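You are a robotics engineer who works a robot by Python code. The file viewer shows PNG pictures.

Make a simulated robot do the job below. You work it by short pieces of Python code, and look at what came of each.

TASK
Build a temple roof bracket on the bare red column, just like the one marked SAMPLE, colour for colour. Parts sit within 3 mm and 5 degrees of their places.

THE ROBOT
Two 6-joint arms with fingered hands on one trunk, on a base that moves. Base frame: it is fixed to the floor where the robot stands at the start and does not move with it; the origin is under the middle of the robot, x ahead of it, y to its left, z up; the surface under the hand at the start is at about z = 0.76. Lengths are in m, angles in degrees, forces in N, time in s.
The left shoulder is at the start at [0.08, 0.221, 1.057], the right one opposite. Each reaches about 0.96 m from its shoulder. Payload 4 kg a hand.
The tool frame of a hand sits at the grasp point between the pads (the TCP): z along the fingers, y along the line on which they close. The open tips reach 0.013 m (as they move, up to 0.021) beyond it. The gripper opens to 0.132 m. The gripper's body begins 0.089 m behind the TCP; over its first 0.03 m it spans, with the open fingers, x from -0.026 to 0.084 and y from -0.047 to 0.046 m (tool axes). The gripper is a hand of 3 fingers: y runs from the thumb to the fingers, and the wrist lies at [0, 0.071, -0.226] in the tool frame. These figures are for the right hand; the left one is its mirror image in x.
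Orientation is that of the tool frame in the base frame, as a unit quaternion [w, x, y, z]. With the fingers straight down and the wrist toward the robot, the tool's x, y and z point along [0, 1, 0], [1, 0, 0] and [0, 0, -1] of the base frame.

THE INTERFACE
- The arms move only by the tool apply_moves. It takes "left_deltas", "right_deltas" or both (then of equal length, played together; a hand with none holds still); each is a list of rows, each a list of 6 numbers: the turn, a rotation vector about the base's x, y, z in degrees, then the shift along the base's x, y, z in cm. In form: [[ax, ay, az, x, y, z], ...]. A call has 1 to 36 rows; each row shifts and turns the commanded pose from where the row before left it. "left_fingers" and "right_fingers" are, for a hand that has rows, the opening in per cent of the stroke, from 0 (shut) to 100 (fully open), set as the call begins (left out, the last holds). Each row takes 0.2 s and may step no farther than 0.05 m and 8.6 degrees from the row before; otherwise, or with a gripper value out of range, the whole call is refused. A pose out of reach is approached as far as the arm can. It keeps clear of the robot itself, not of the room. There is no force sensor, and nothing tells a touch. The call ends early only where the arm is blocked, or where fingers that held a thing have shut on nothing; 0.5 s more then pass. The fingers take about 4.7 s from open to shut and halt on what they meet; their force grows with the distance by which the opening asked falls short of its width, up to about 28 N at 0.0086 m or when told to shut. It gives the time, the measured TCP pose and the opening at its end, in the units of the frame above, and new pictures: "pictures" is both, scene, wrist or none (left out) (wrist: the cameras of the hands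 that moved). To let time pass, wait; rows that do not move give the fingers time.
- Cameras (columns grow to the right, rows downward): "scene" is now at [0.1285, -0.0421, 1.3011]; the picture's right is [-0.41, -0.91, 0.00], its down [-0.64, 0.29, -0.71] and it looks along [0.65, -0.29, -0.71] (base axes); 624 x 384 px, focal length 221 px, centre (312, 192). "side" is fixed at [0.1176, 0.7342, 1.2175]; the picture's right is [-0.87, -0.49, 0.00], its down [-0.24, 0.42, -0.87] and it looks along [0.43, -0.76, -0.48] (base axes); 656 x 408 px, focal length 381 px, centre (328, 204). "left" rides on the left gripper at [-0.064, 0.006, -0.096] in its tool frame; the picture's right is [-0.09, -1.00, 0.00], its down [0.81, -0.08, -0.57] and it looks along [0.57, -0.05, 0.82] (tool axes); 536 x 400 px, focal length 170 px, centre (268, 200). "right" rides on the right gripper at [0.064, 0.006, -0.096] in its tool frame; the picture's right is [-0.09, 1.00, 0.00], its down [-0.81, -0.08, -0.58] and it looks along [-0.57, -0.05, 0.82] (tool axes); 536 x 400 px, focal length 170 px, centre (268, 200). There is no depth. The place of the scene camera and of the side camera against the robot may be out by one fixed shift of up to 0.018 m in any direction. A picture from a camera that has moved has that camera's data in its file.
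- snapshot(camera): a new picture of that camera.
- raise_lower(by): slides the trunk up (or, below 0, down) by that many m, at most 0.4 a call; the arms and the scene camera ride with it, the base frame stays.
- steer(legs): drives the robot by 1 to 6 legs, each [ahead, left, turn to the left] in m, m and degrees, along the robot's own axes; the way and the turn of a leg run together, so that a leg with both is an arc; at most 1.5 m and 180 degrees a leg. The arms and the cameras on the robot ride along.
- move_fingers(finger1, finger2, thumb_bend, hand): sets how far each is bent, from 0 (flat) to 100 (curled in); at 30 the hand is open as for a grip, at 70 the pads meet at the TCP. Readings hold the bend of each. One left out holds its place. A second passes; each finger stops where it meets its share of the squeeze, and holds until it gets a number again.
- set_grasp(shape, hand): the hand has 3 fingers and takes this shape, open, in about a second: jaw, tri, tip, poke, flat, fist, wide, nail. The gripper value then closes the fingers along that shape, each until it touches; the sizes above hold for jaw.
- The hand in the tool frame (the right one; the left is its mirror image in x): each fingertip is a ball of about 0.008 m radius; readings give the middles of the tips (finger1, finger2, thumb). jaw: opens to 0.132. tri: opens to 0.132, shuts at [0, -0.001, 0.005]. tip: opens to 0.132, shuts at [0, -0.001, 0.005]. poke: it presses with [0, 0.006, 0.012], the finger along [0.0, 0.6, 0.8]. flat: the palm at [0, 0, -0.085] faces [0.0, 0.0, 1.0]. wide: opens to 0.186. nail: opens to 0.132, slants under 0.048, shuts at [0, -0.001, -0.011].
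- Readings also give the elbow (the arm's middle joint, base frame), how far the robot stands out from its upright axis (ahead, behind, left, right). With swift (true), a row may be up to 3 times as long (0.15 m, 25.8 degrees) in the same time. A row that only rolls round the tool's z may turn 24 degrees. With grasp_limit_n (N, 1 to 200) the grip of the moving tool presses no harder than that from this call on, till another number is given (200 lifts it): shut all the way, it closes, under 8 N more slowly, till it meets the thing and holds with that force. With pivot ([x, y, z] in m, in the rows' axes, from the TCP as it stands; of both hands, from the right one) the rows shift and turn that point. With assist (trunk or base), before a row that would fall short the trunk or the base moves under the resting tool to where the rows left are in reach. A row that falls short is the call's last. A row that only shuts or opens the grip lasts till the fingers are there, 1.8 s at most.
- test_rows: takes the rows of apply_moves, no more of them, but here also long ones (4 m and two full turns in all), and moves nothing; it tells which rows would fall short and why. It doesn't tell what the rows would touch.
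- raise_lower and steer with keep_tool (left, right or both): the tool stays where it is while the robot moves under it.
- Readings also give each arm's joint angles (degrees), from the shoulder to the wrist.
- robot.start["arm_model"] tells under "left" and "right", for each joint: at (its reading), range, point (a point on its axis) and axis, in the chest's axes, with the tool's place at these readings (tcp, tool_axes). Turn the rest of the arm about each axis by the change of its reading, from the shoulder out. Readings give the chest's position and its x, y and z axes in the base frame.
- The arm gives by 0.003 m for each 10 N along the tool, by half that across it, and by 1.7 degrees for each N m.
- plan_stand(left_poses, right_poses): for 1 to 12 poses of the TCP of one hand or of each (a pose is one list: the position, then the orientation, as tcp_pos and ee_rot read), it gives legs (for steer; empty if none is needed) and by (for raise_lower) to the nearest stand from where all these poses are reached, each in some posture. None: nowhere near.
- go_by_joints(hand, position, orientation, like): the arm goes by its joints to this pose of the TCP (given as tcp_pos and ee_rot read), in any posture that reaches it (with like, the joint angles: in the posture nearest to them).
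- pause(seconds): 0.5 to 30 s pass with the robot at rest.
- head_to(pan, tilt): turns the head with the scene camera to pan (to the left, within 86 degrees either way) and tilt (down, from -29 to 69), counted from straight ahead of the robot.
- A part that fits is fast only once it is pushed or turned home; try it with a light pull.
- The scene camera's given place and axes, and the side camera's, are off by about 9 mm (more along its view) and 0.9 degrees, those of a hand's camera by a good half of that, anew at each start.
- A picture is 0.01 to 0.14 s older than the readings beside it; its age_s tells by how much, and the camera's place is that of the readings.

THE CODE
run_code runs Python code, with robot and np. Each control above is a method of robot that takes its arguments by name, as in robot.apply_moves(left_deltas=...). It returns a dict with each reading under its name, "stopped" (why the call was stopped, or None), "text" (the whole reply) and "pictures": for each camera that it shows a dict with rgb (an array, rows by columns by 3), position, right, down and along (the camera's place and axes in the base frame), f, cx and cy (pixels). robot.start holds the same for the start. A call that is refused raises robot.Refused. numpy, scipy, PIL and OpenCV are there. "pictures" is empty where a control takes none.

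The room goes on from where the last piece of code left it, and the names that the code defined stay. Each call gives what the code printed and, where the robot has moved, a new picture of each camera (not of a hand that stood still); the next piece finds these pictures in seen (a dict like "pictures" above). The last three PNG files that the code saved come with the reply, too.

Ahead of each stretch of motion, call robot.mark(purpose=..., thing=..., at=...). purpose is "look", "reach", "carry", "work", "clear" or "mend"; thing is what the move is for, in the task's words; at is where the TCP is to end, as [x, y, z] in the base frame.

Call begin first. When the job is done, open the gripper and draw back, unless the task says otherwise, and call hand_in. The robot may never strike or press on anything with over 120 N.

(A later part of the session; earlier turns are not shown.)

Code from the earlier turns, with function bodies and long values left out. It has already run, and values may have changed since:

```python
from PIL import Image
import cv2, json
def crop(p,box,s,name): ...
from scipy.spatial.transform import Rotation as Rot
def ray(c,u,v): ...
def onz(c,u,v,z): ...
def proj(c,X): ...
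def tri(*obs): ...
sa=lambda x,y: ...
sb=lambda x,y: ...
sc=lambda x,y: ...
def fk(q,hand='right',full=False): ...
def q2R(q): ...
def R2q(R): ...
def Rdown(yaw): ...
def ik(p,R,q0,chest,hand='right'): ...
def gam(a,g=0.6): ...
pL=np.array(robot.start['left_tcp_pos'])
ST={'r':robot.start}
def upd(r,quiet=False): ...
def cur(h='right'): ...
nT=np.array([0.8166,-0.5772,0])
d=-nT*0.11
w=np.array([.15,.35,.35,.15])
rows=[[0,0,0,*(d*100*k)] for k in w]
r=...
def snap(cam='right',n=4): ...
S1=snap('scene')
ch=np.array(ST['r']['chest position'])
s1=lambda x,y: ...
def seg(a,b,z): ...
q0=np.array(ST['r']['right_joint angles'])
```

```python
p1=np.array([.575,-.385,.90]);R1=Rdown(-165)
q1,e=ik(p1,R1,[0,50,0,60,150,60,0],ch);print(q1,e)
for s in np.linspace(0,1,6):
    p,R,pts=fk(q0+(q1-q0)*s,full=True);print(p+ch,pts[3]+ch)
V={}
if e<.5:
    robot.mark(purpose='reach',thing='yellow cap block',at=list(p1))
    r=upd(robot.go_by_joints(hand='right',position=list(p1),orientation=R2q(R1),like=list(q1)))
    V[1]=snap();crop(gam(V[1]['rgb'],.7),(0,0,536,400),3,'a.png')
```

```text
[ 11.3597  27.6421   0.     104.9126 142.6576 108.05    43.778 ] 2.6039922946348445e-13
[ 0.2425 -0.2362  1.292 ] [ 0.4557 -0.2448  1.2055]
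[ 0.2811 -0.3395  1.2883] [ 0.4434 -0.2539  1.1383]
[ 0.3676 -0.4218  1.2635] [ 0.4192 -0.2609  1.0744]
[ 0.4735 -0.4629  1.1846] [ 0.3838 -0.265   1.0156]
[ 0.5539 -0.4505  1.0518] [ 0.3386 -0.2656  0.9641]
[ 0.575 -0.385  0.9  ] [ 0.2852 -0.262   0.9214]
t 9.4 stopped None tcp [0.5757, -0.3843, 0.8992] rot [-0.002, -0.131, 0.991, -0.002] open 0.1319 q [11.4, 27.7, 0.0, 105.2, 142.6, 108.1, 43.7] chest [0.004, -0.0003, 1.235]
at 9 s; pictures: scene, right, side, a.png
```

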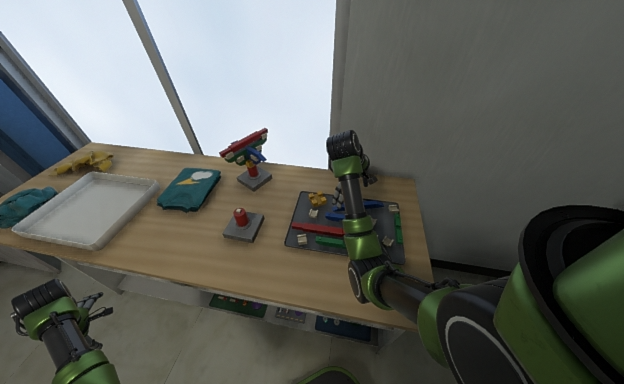

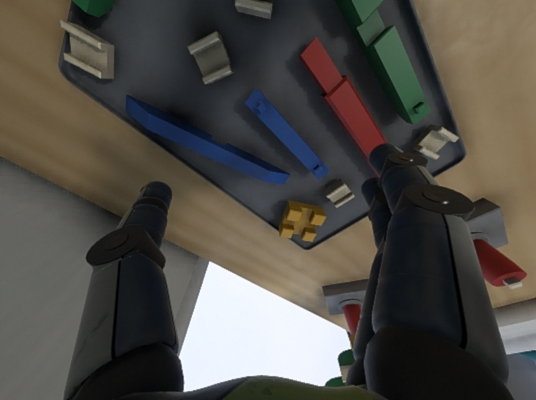

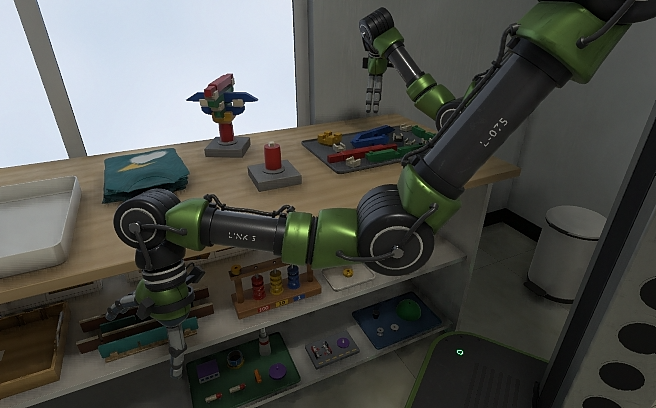

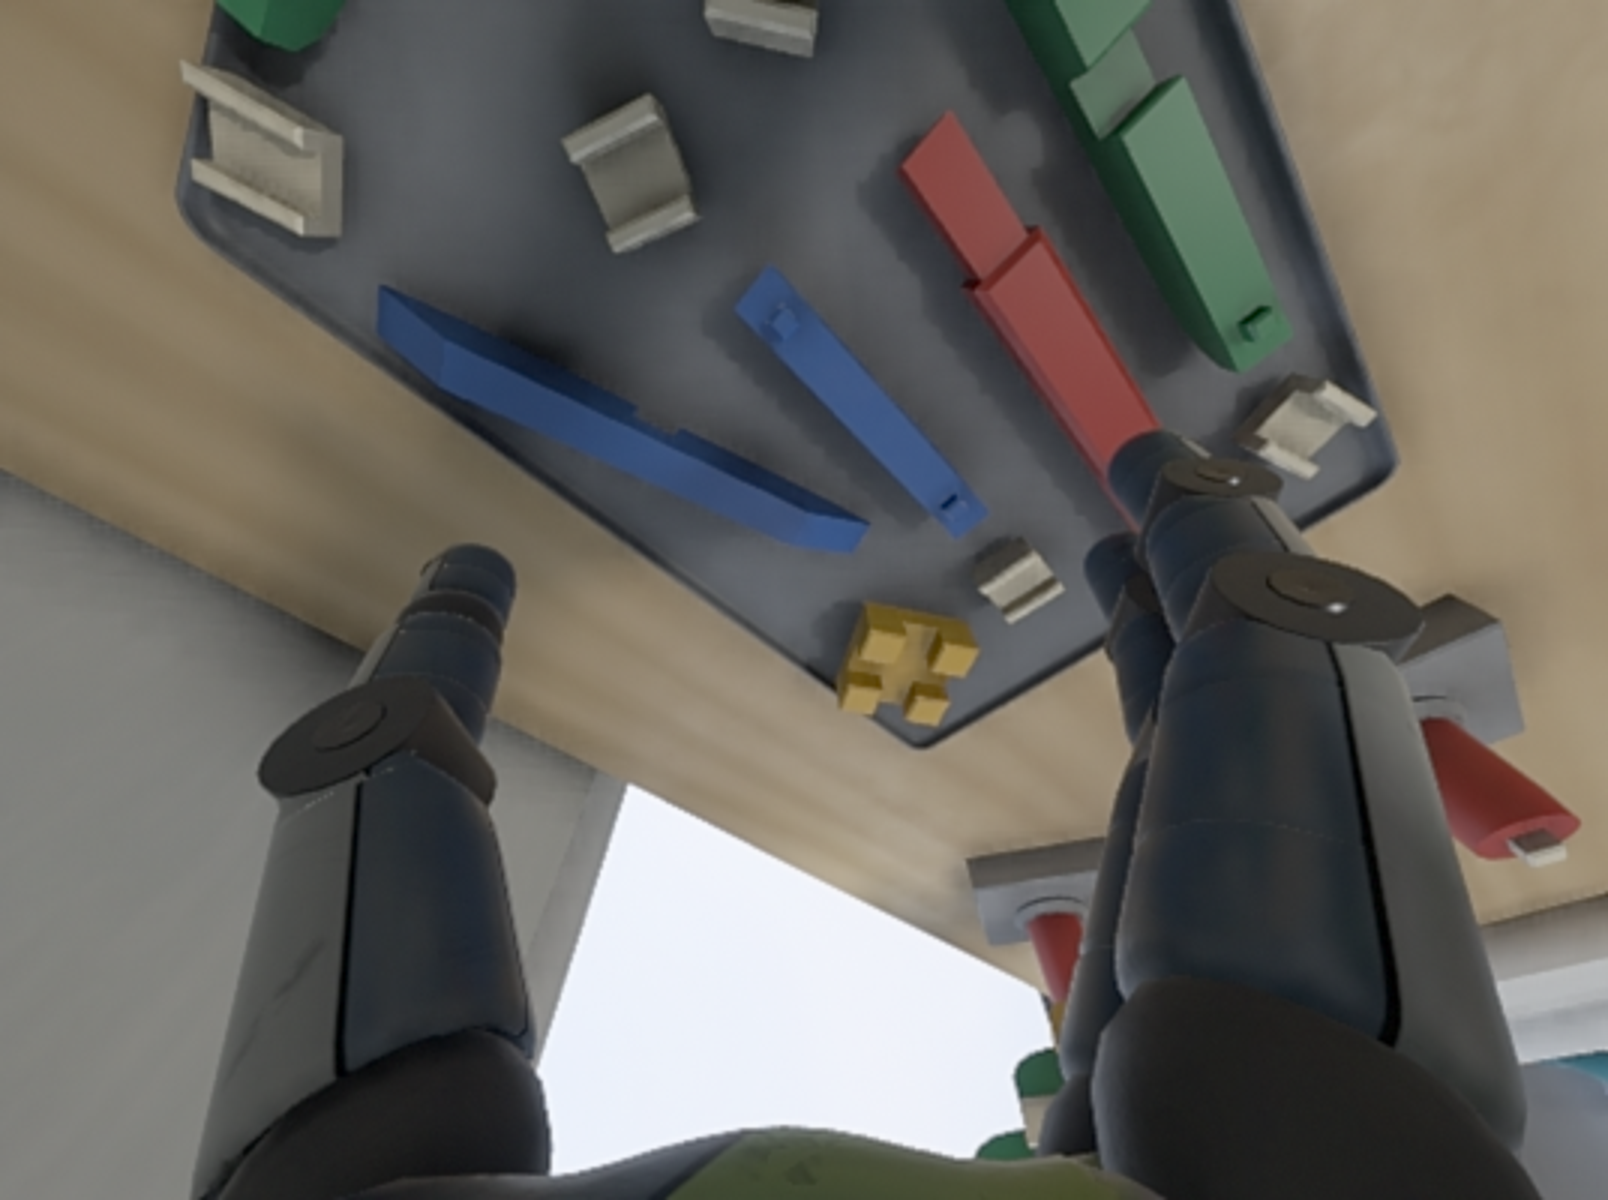

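```python
from scipy.spatial.transform import Slerp
from scipy.interpolate import CubicSpline
CMD={'p':p1.copy(),'R':R1.copy()}
def mkrows(wps,step=0.04,ang=7.5,blend=0.03,nmin=1,ease=True):
    # polyline through waypoints (p,R), corners rounded, eased speed
    ps=[CMD['p']]+[np.array(w[0],float) for w in wps];Rs=[CMD['R']]
    for w in wps: Rs.append(Rs[-1] if w[1] is None else w[1])
    L=[max(np.linalg.norm(ps[i+1]-ps[i])/step,np.degrees(Rot.from_matrix(Rs[i+1]@Rs[i].T).magnitude())/ang,1e-6) for i in range(len(wps))]
    T=np.r_[0,np.cumsum(L)];sl=Slerp(T,Rot.from_matrix(np.array(Rs)));ps=np.array(ps)
    lin=lambda t:np.array([np.interp(t,T,ps[:,k]) for k in range(3)])
    def pos(t):
        for i in range(1,len(T)-1):
            b=min(blend/step,L[i-1]/2,L[i]/2)
            if b>0 and abs(t-T[i])<b:
                s=(t-T[i]+b)/(2*b);return (1-s)**2*lin(T[i]-b)+2*s*(1-s)*ps[i]+s*s*lin(T[i]+b)
        return lin(t)
    n=max(nmin,1)
    while True:
        w=np.array([min(1,(i+1)/2.5,(n-i)/2.5) for i in range(n)]) if ease else np.ones(n)
        if w.sum()>=T[-1]: break
        n+=1
    ts=np.r_[0,np.cumsum(w)/w.sum()*T[-1]].clip(0,T[-1]);rows=[];poses=[]
    for a,b in zip(ts[:-1],ts[1:]):
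        rows.append([*np.degrees((sl(b)*sl(a).inv()).as_rotvec()),*((pos(b)-pos(a))*100)]);poses.append((pos(b),sl(b).as_matrix()))
    return [[float(x) for x in r] for r in rows],poses
def preview(wps,**k):
    rows,poses=mkrows(wps,**k);q=np.array(ST['r']['right_joint angles']);c=np.array(ST['r']['chest position'])
    for p,R in poses:
        q,e=ik(p,R,q,c);print(p,np.round(q,1),round(e,1),'elbow',np.round(fk(q,full=True)[2][3]+c,3))
    print(robot.test_rows(right_deltas=rows)['text'])
def go(wps,fingers=None,limit=None,extra=0,quiet=False,**k):
    rows,poses=mkrows(wps,**k);rows+= [[0]*6]*extra
    tx=robot.test_rows(right_deltas=rows)['text']
    if not tx.startswith('every row is in reach'): raise RuntimeError(tx)
    kw={}
    if fingers is not None: kw['right_fingers']=float(fingers)
    if limit is not None: kw['grasp_limit_n']=limit
    r=upd(robot.apply_moves(right_deltas=rows,**kw),quiet)
    if r['stopped']:
        CMD['p'],CMD['R']=cur();print(r['text']);raise RuntimeError('stopped')
    CMD['p'],CMD['R']=poses[-1]
    p,R=cur()
    if not quiet: print('   err mm',np.round((p-CMD['p'])*1000,1),'deg',np.round(np.degrees(Rot.from_matrix(R@CMD['R'].T).as_rotvec()),2))
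    return r
robot.mark(purpose='reach',thing='yellow cap block',at=[.668,-.333,.855])
go([([.668,-.333,.855],Rdown(-185))])
V[2]=snap();crop(gam(V[2]['rgb'],.7),(0,0,536,400),3,'a.png')
print(ST['r']['text'])
```

```text
t 11.1 stopped None tcp [0.6661, -0.3335, 0.8564] rot [0.0, 0.044, 0.999, 0.0] open 0.1319 q [4.0, 39.2, 0.0, 76.4, 136.8, 109.9, 73.6] chest [0.0044, -0.0002, 1.2351]
   err mm [-1.9 -0.5  1.4] deg [ 0.    0.   -0.04]
t: 11.1
left_tcp_pos: [0.5986, 0.5055, 0.6912]
left_ee_rot: [0.104, 0.686, 0.685, 0.223]
left_opening: 0.132
left_shape: jaw
left_bend: [30.0, 30.0, 30.0]
left_fingertips: [[-0.012, 0.0739, 0.0054], [0.0118, 0.0744, 0.0056], [-0.0005, -0.075, 0.004]]
left_joint angles: [27.2, 24.9, 0.0, 73.3, -14.3, -105.7, -26.8]
left_elbow: [0.2511, 0.3106, 0.9091]
right_tcp_pos: [0.6661, -0.3335, 0.8564]
right_ee_rot: [0.0, 0.044, 0.999, 0.0]
right_opening: 0.1319
right_shape: jaw
right_bend: [30.0, 30.0, 30.0]
right_fingertips: [[0.0113, 0.0736, 0.0044], [-0.0121, 0.074, 0.0054], [0.0006, -0.0755, 0.004]]
right_joint angles: [4.0, 39.2, 0.0, 76.4, 136.8, 109.9, 73.6]
right_elbow: [0.3472, -0.2407, 0.9696]
right joints allow a turn about the tool's z of: [10.0, -60.0]
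trunk travel left (down, up): [-0.489, 0.351]
robot x, y, heading: [0.0036, -0.0004, 0.1]
stands out: [0.725, 0.29, 0.532, 0.42]
chest position: [0.0044, -0.0002, 1.2351]
chest axes: [[1.0, 0.0, -0.0032], [0.0, 1.0, -0.0004], [0.0032, 0.0004, 1.0]]
head pan, tilt: [-24.3, 44.7]
at 11 s; pictures: scene, right, side, a.png
```

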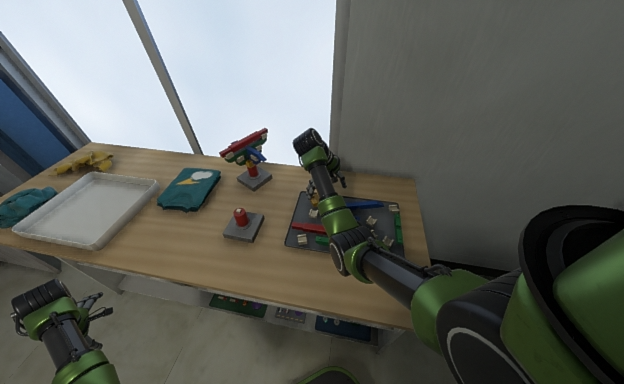

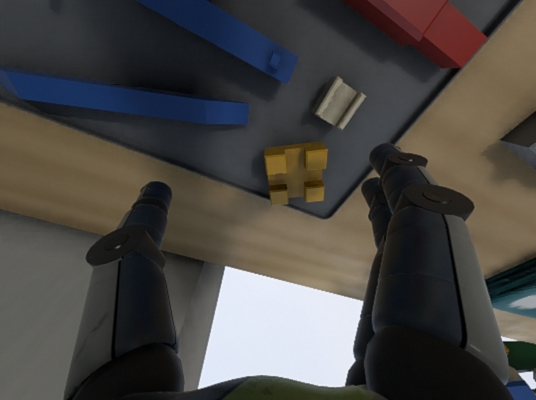

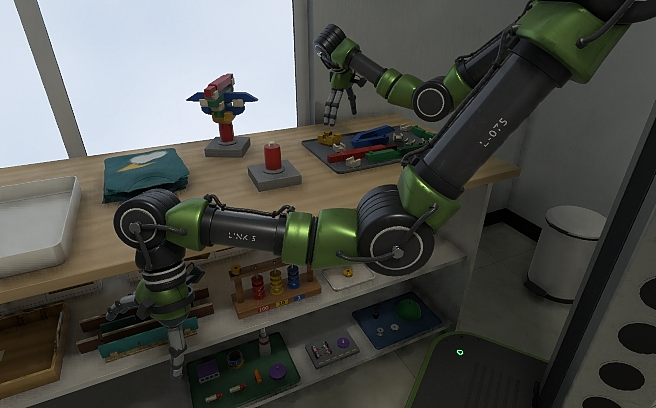

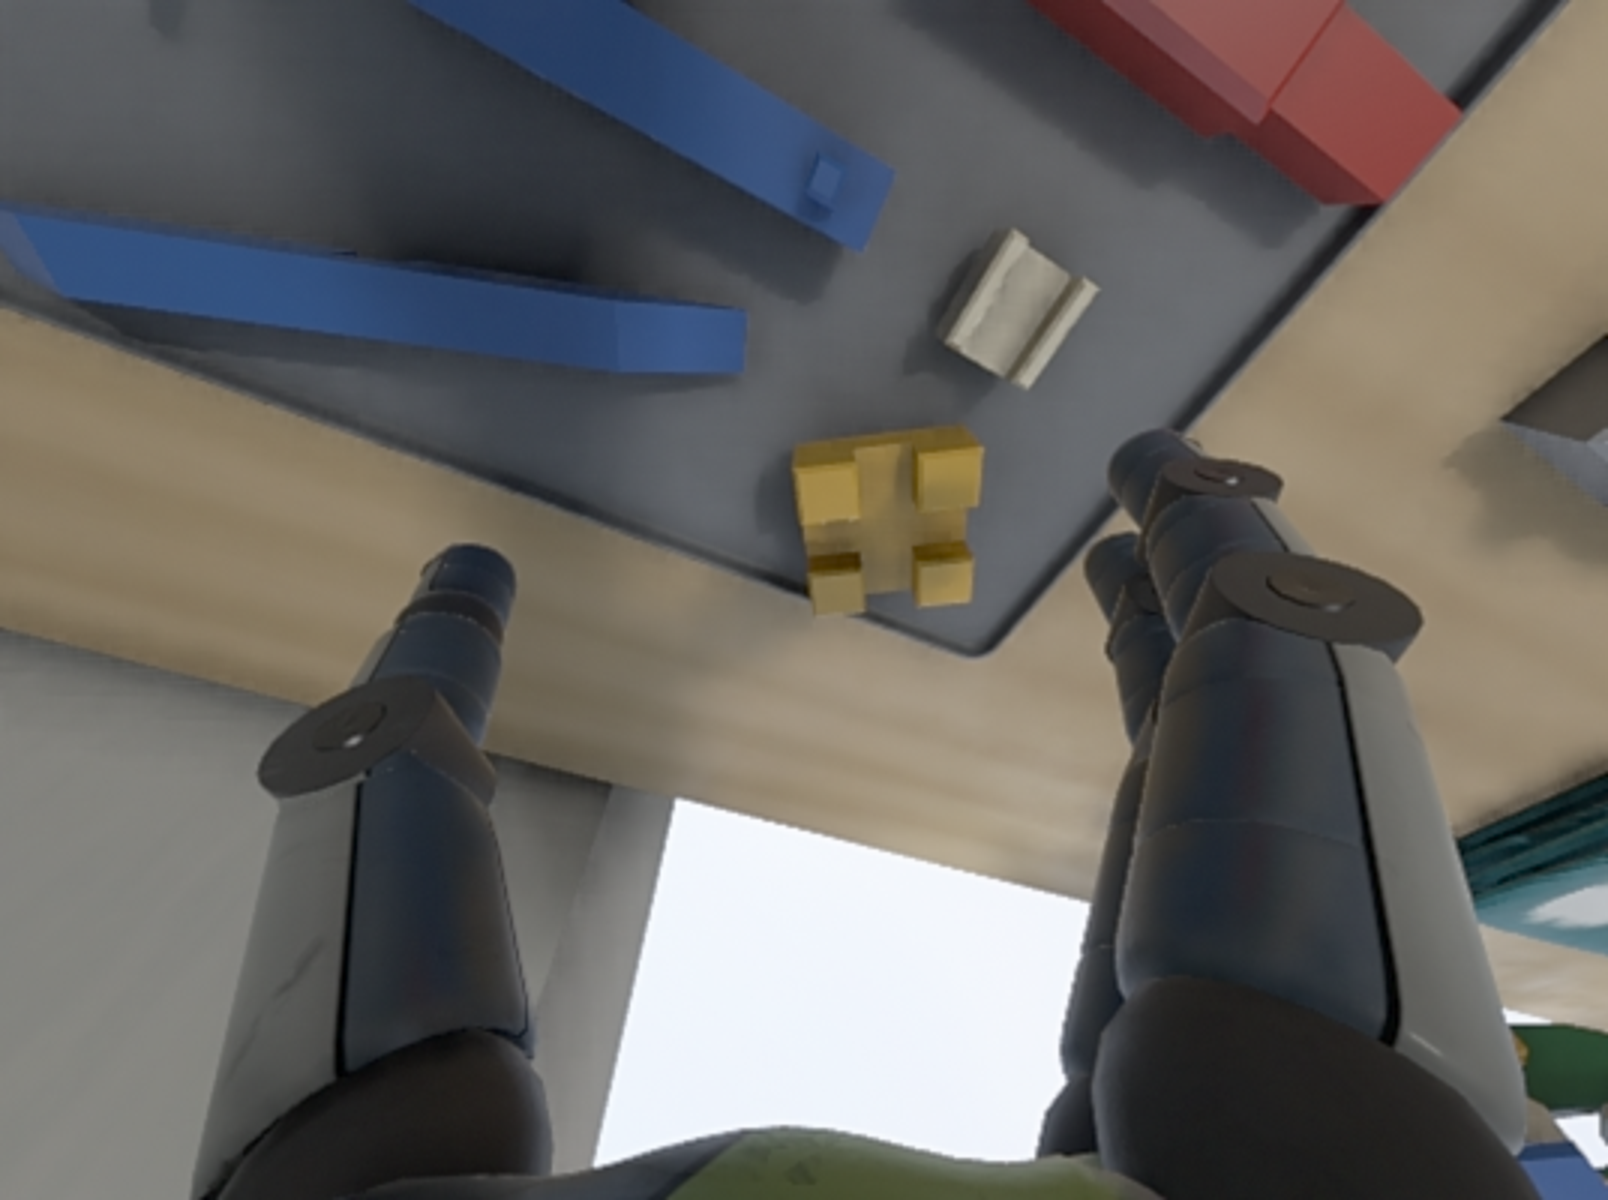

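```python
from PIL import ImageDraw
def zoom(p,box,s,name=None,g=.7,lines=None,pts=None,stretch=True):
    a=np.asarray(p['rgb'],float);x0,y0,x1,y1=[int(v) for v in box]
    pad=200;a=np.pad(a,((pad,pad),(pad,pad),(0,0)),mode='edge')[y0+pad:y1+pad,x0+pad:x1+pad]
    if stretch: a=a/max(np.percentile(a,99.7),1)*255
    a=cv2.resize(a.astype(np.float32),None,fx=s,fy=s,interpolation=cv2.INTER_CUBIC)
    im=Image.fromarray(gam(a,g));dr=ImageDraw.Draw(im)
    for l in (lines or []):
        dr.line([((u-x0)*s,(v-y0)*s) for u,v in l[0]],fill=l[1],width=1)
    for u,v in (pts if pts is not None else []):
        X,Y=(u-x0)*s,(v-y0)*s;dr.ellipse([X-2,Y-2,X+2,Y+2],outline=(255,0,255))
    if name: im.save(name)
    return im
def side_by(ims,name,cols=None):
    cols=cols or len(ims);w=max(i.width for i in ims);h=max(i.height for i in ims);rows=-(-len(ims)//cols)
    o=Image.new('RGB',(w*cols,h*rows))
    for k,i in enumerate(ims): o.paste(i,(k%cols*w,k//cols*h))
    o.save(name)
side_by([zoom(V[1],(263,182,343,262),10),zoom(V[2],(256,134,336,214),10)],'a.png')
side_by([zoom(V[1],(52,15,122,85),8),zoom(V[1],(175,23,245,93),8),zoom(V[1],(400,107,470,177),8),zoom(V[2],(305,68,375,138),8),zoom(V[1],(305,158,375,228),8),zoom(V[1],(465,235,535,305),8)],'b.png',3)
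for k in V:
    r=V[k]['read'];R=q2R(r['right_ee_rot']);p=np.array(r['right_tcp_pos']);print(r['right_tcp_pos'],r['right_ee_rot'],R.T@(V[k]['position']-p),R.T@V[k]['right'],R.T@V[k]['down'],R.T@V[k]['along'],V[k]['f'])
```

```text
[0.5757, -0.3843, 0.8992] [-0.002, -0.131, 0.991, -0.002] [ 0.0637  0.0055 -0.0972] [-0.0923  0.9957 -0.0035] [-0.8139 -0.0774 -0.5759] [-0.5736 -0.0504  0.8176] 170.0
[0.6661, -0.3335, 0.8564] [0.0, 0.044, 0.999, 0.0] [ 0.063   0.0063 -0.0968] [-0.0923  0.9958  0.0021] [-0.8138 -0.0741 -0.5763] [-0.5737 -0.0549  0.8172] 170.0
at 11 s; pictures: a.png, b.png
```

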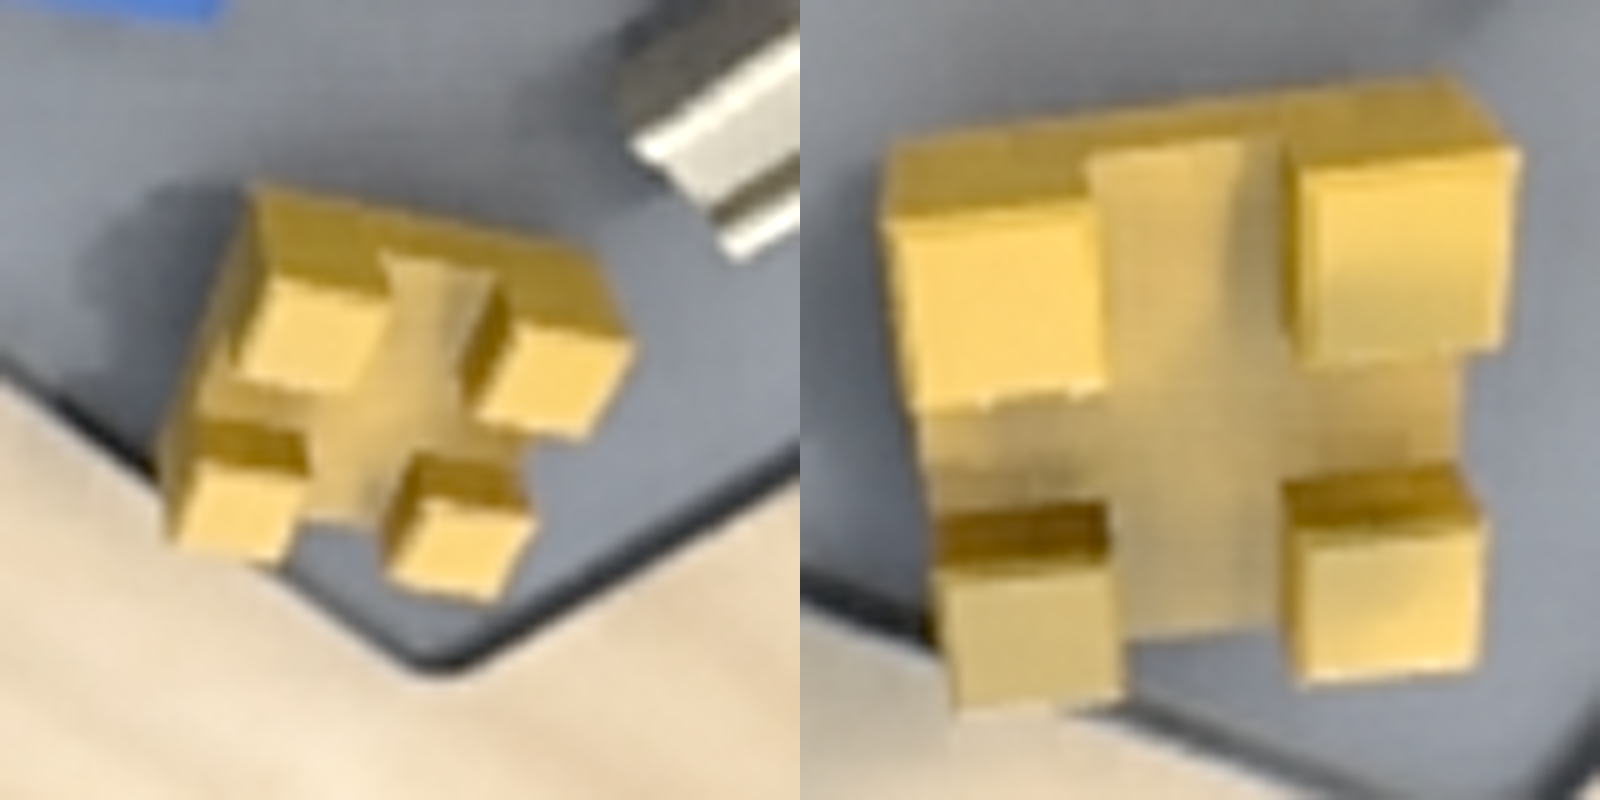

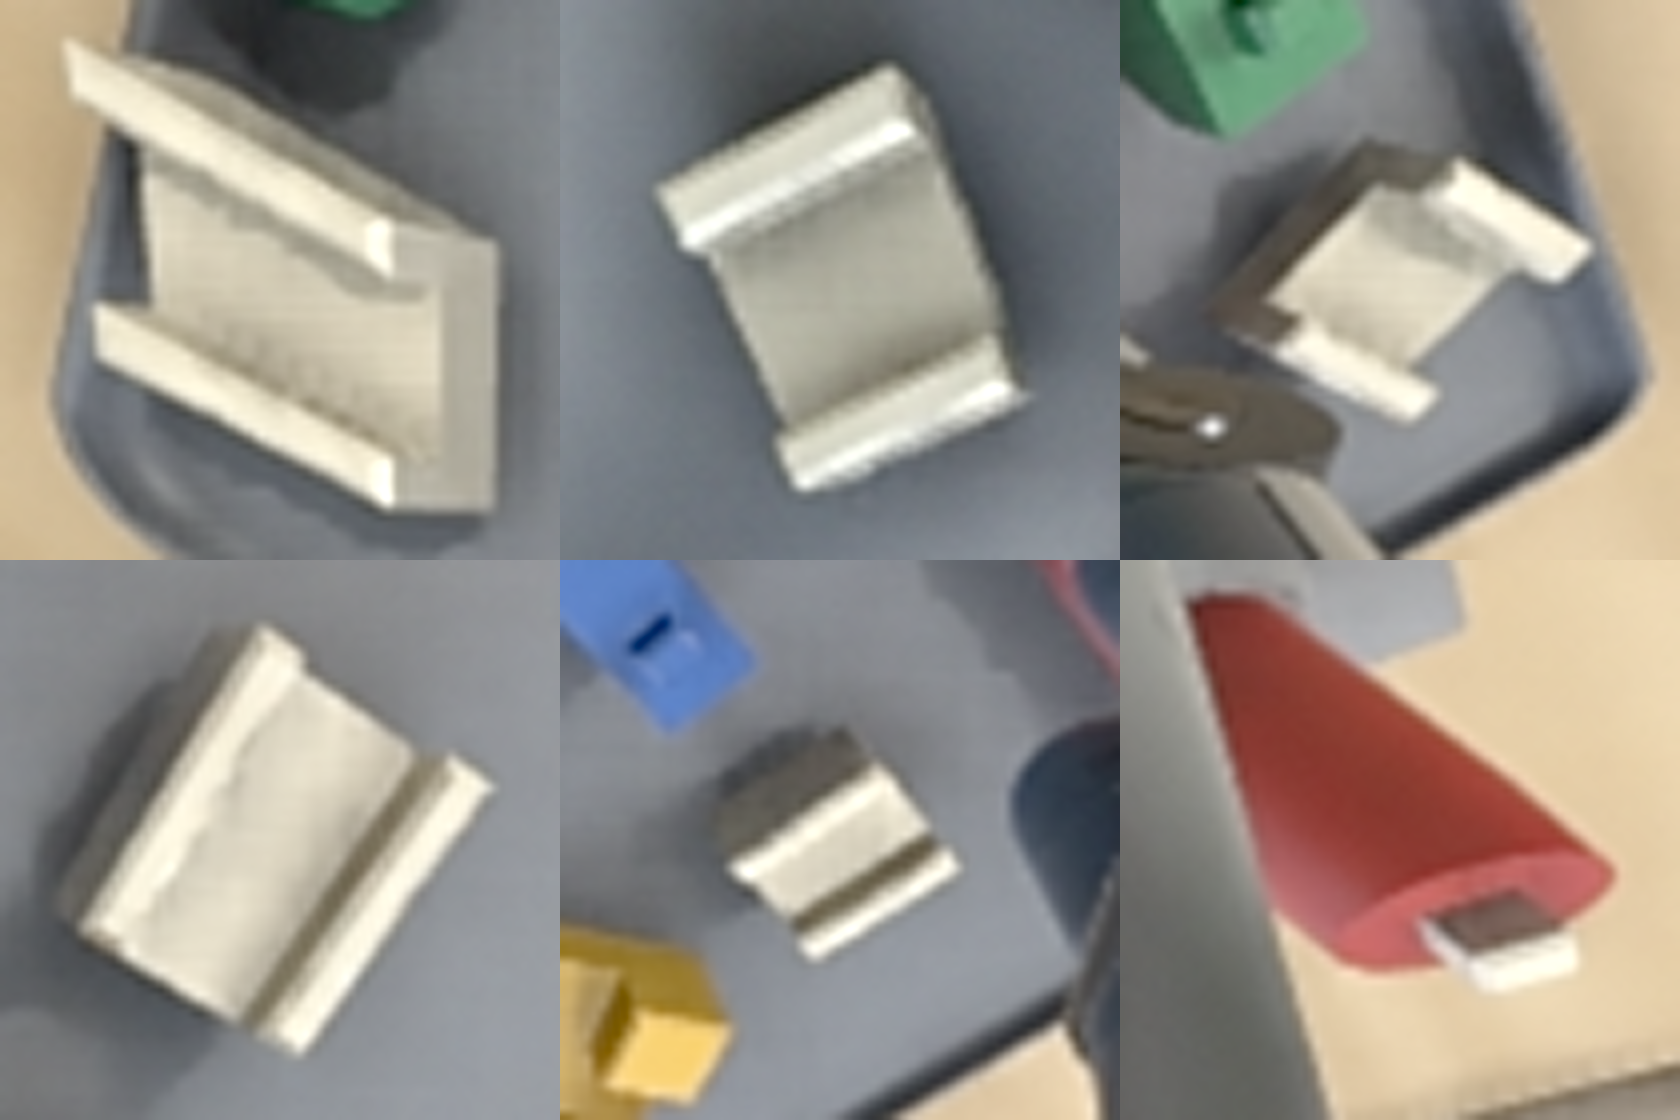

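```python
a1=lambda x,y:(V[1],263+x/10,182+y/10);a2=lambda x,y:(V[2],256+(x-800)/10,134+y/10)
f1=lambda x,y:(V[1],x/3,y/3);f2=lambda x,y:(V[2],x/3,y/3)
b1=lambda x,y:(V[1],305+(x-560)/8,158+(y-560)/8);b2=lambda x,y:(V[2],305+x/8,68+(y-560)/8)
M=dict(y0=(a1(268,277),a2(886,218)),y1=(a1(636,345),a2(1521,147)),y2=(a1(495,605),a2(1478,672)),y3=(a1(168,548),a2(955,717)),
 yl0=(a1(252,186),a2(893,148)),yl1=(a1(590,252),a2(1452,72)),ys0=(a1(380,250),a2(1087,158)),ys1=(a1(495,272),a2(1282,135)),
 sb0=(f1(957,538),f2(861,251)),sb1=(f1(988,511),f2(894,171)),lb0=(f1(853,553),f2(744,374)),lb1=(f1(869,521),f2(746,310)),
 w0=(b1(725,866),b2(78,925)),w1=(b1(877,760),b2(262,622)),w2=(b1(961,866),b2(496,787)),w3=(b1(812,962),b2(300,1057)))
X={}
for k,o in M.items():
    X[k],e=tri(*o);print(k,X[k],e)
for a,b in (('y0','y1'),('y1','y2'),('y2','y3'),('y3','y0'),('yl0','yl1'),('ys0','ys1'),('sb0','sb1'),('lb0','lb1'),('w0','w1'),('w1','w2'),('w2','w3'),('w3','w0')):
    d=X[b]-X[a];print(a,b,round(np.linalg.norm(d)*1000,1),round(np.degrees(np.arctan2(d[1],d[0])),1))
D1=snap('side',8)
side_by([zoom(D1,(180,66,270,166),10),zoom(D1,(305,110,385,190),10)],'a.png')
```

```text
y0 [ 0.6615 -0.3362  0.7973] [array([ 0.3, -0.3]), array([-0.4,  0.6])]
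y1 [ 0.6654 -0.277   0.7969] [array([ 0.4, -0.2]), array([-0.5,  0.5])]
y2 [ 0.7248 -0.2805  0.7978] [array([ 0.1, -0.2]), array([-0.2,  0.3])]
y3 [ 0.7203 -0.3393  0.7981] [array([ 0.1, -0.1]), array([-0.1,  0.2])]
yl0 [ 0.663 -0.336  0.772] [array([ 0.2, -0.2]), array([-0.2,  0.3])]
yl1 [ 0.6655 -0.2776  0.7731] [array([ 0.5, -0.2]), array([-0.7,  0.7])]
ys0 [ 0.6639 -0.3161  0.7834] [array([ 0.2, -0.2]), array([-0.3,  0.4])]
ys1 [ 0.6653 -0.2966  0.783 ] [array([ 0.3, -0.2]), array([-0.4,  0.5])]
sb0 [ 0.609  -0.308   0.7908] [array([ 0.2, -0.1]), array([-0.3,  0.4])]
sb1 [ 0.5944 -0.2982  0.7893] [array([ 0.4, -0.1]), array([-0.6,  0.7])]
lb0 [ 0.6364 -0.3486  0.7693] [array([ 0., -0.]), array([-0. ,  0.1])]
lb1 [ 0.6187 -0.3439  0.7662] [array([ 0.2, -0.2]), array([-0.2,  0.4])]
w0 [ 0.6355 -0.2868  0.7873] [array([ 0.6, -0.2]), array([-0.9,  0.9])]
w1 [ 0.6114 -0.267   0.7844] [array([ 0.4, -0.1]), array([-0.6,  0.6])]
w2 [ 0.6303 -0.2416  0.7839] [array([ 0.3, -0.1]), array([-0.6,  0.4])]
w3 [ 0.6539 -0.262   0.7874] [array([ 0.7, -0.2]), array([-1. ,  0.8])]
y0 y1 59.3 86.3
y1 y2 59.5 -3.3
y2 y3 59.0 -94.4
y3 y0 58.9 177.0
yl0 yl1 58.5 87.5
ys0 ys1 19.5 86.1
sb0 sb1 17.6 146.1
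lb0 lb1 18.5 165.3
w0 w1 31.3 140.7
w1 w2 31.7 53.2
w2 w3 31.3 -40.7
w3 w0 30.9 -126.7
at 11 s; pictures: a.png
```

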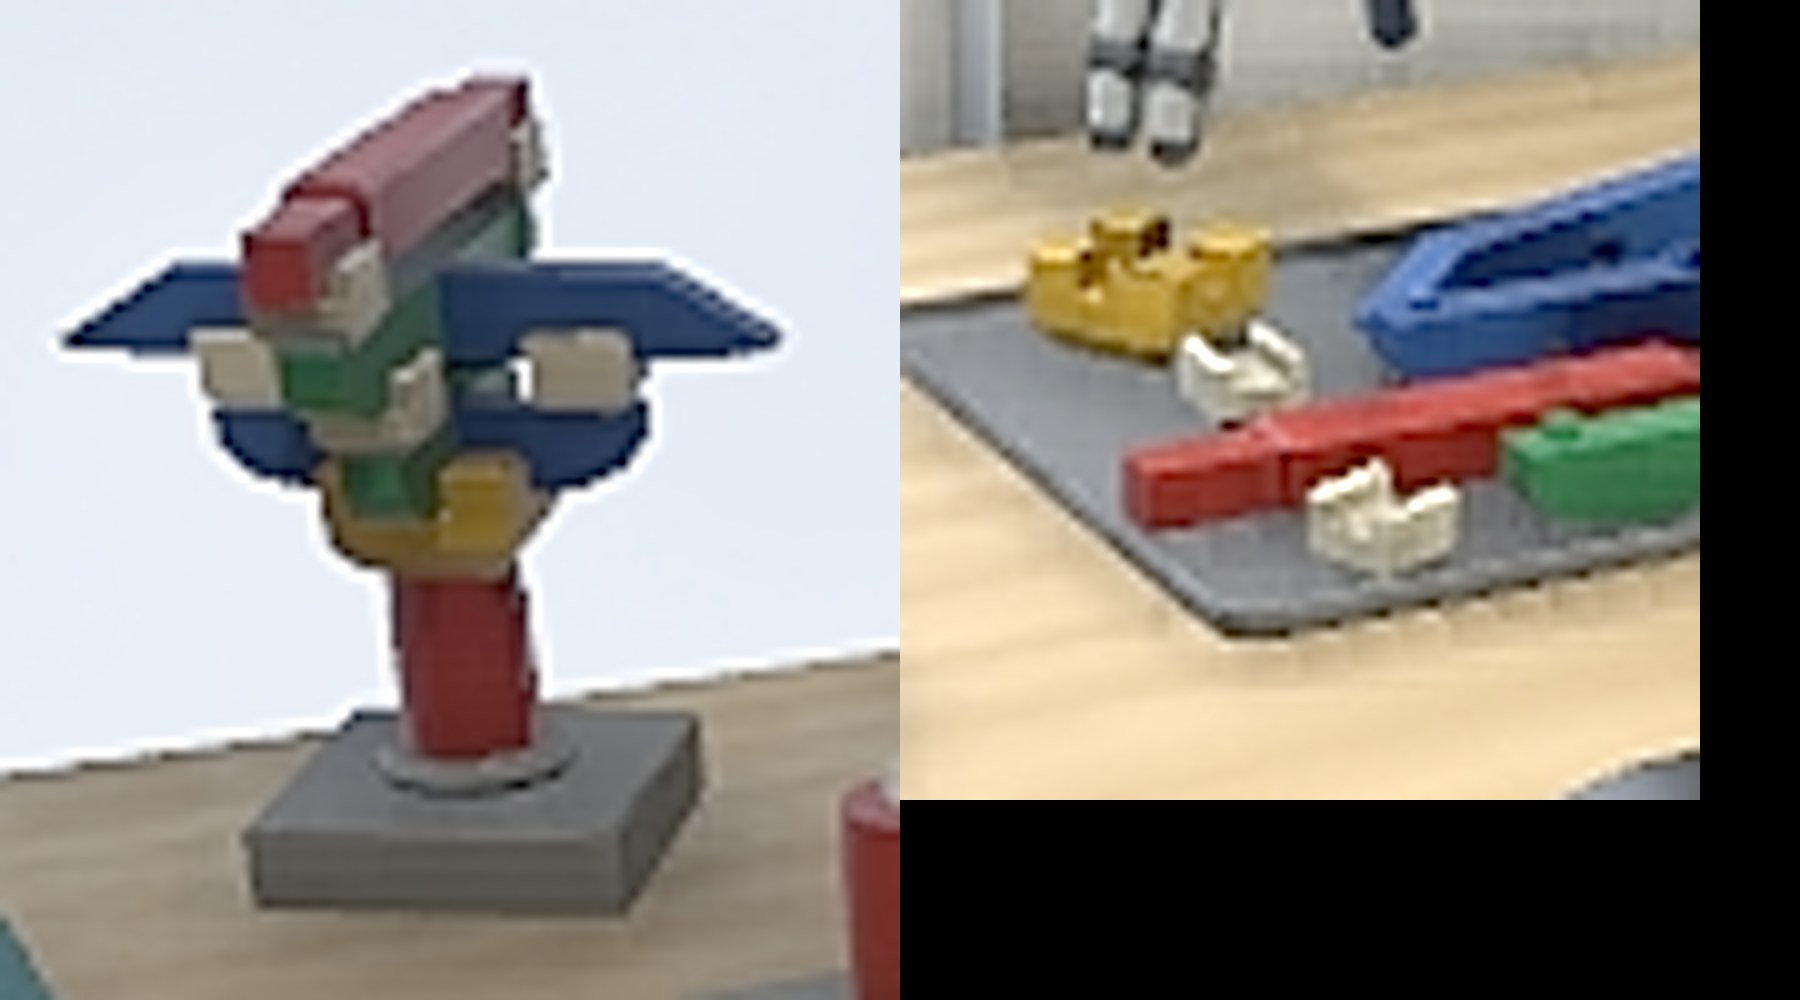

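```python
Cn=np.array([0.064,0.006,-0.096]);al=-Cn/np.linalg.norm(Cn)
al=np.array([-0.5736,-0.0527,0.8174]);rt=np.array([-0.0923,0.9957,0]);al/=np.linalg.norm(al);rt-=al*(al@rt);rt/=np.linalg.norm(rt);dn=np.cross(al,rt)
RCn=np.stack([rt,dn,al],1);print(RCn.T)
CT=dict(position=Cn,right=rt,down=dn,along=al,f=170.,cx=268.,cy=200.)
def sph(c,X,r):
    d=X-c['position'];L=np.linalg.norm(d);d=d/L;a=np.cross(d,[0.3,1,0.2]);a/=np.linalg.norm(a);b=np.cross(d,a)
    t=np.linspace(0,2*np.pi,60);return proj(c,X-d*r*r/L+r*np.sqrt(1-r*r/L/L)*(np.outer(np.cos(t),a)+np.outer(np.sin(t),b)))
ls=[(sph(CT,np.array(t),.008),(255,0,0)) for t in ST['r']['right_fingertips']]
side_by([zoom(V[2],(115,165,195,245),10,lines=ls,g=.5),zoom(V[2],(345,132,425,212),10,lines=ls,g=.5)],'a.png')
```

```text
[[-0.092   0.9958 -0.0004]
 [-0.8139 -0.0755 -0.576 ]
 [-0.5736 -0.0527  0.8174]]
at 11 s; pictures: a.png
```

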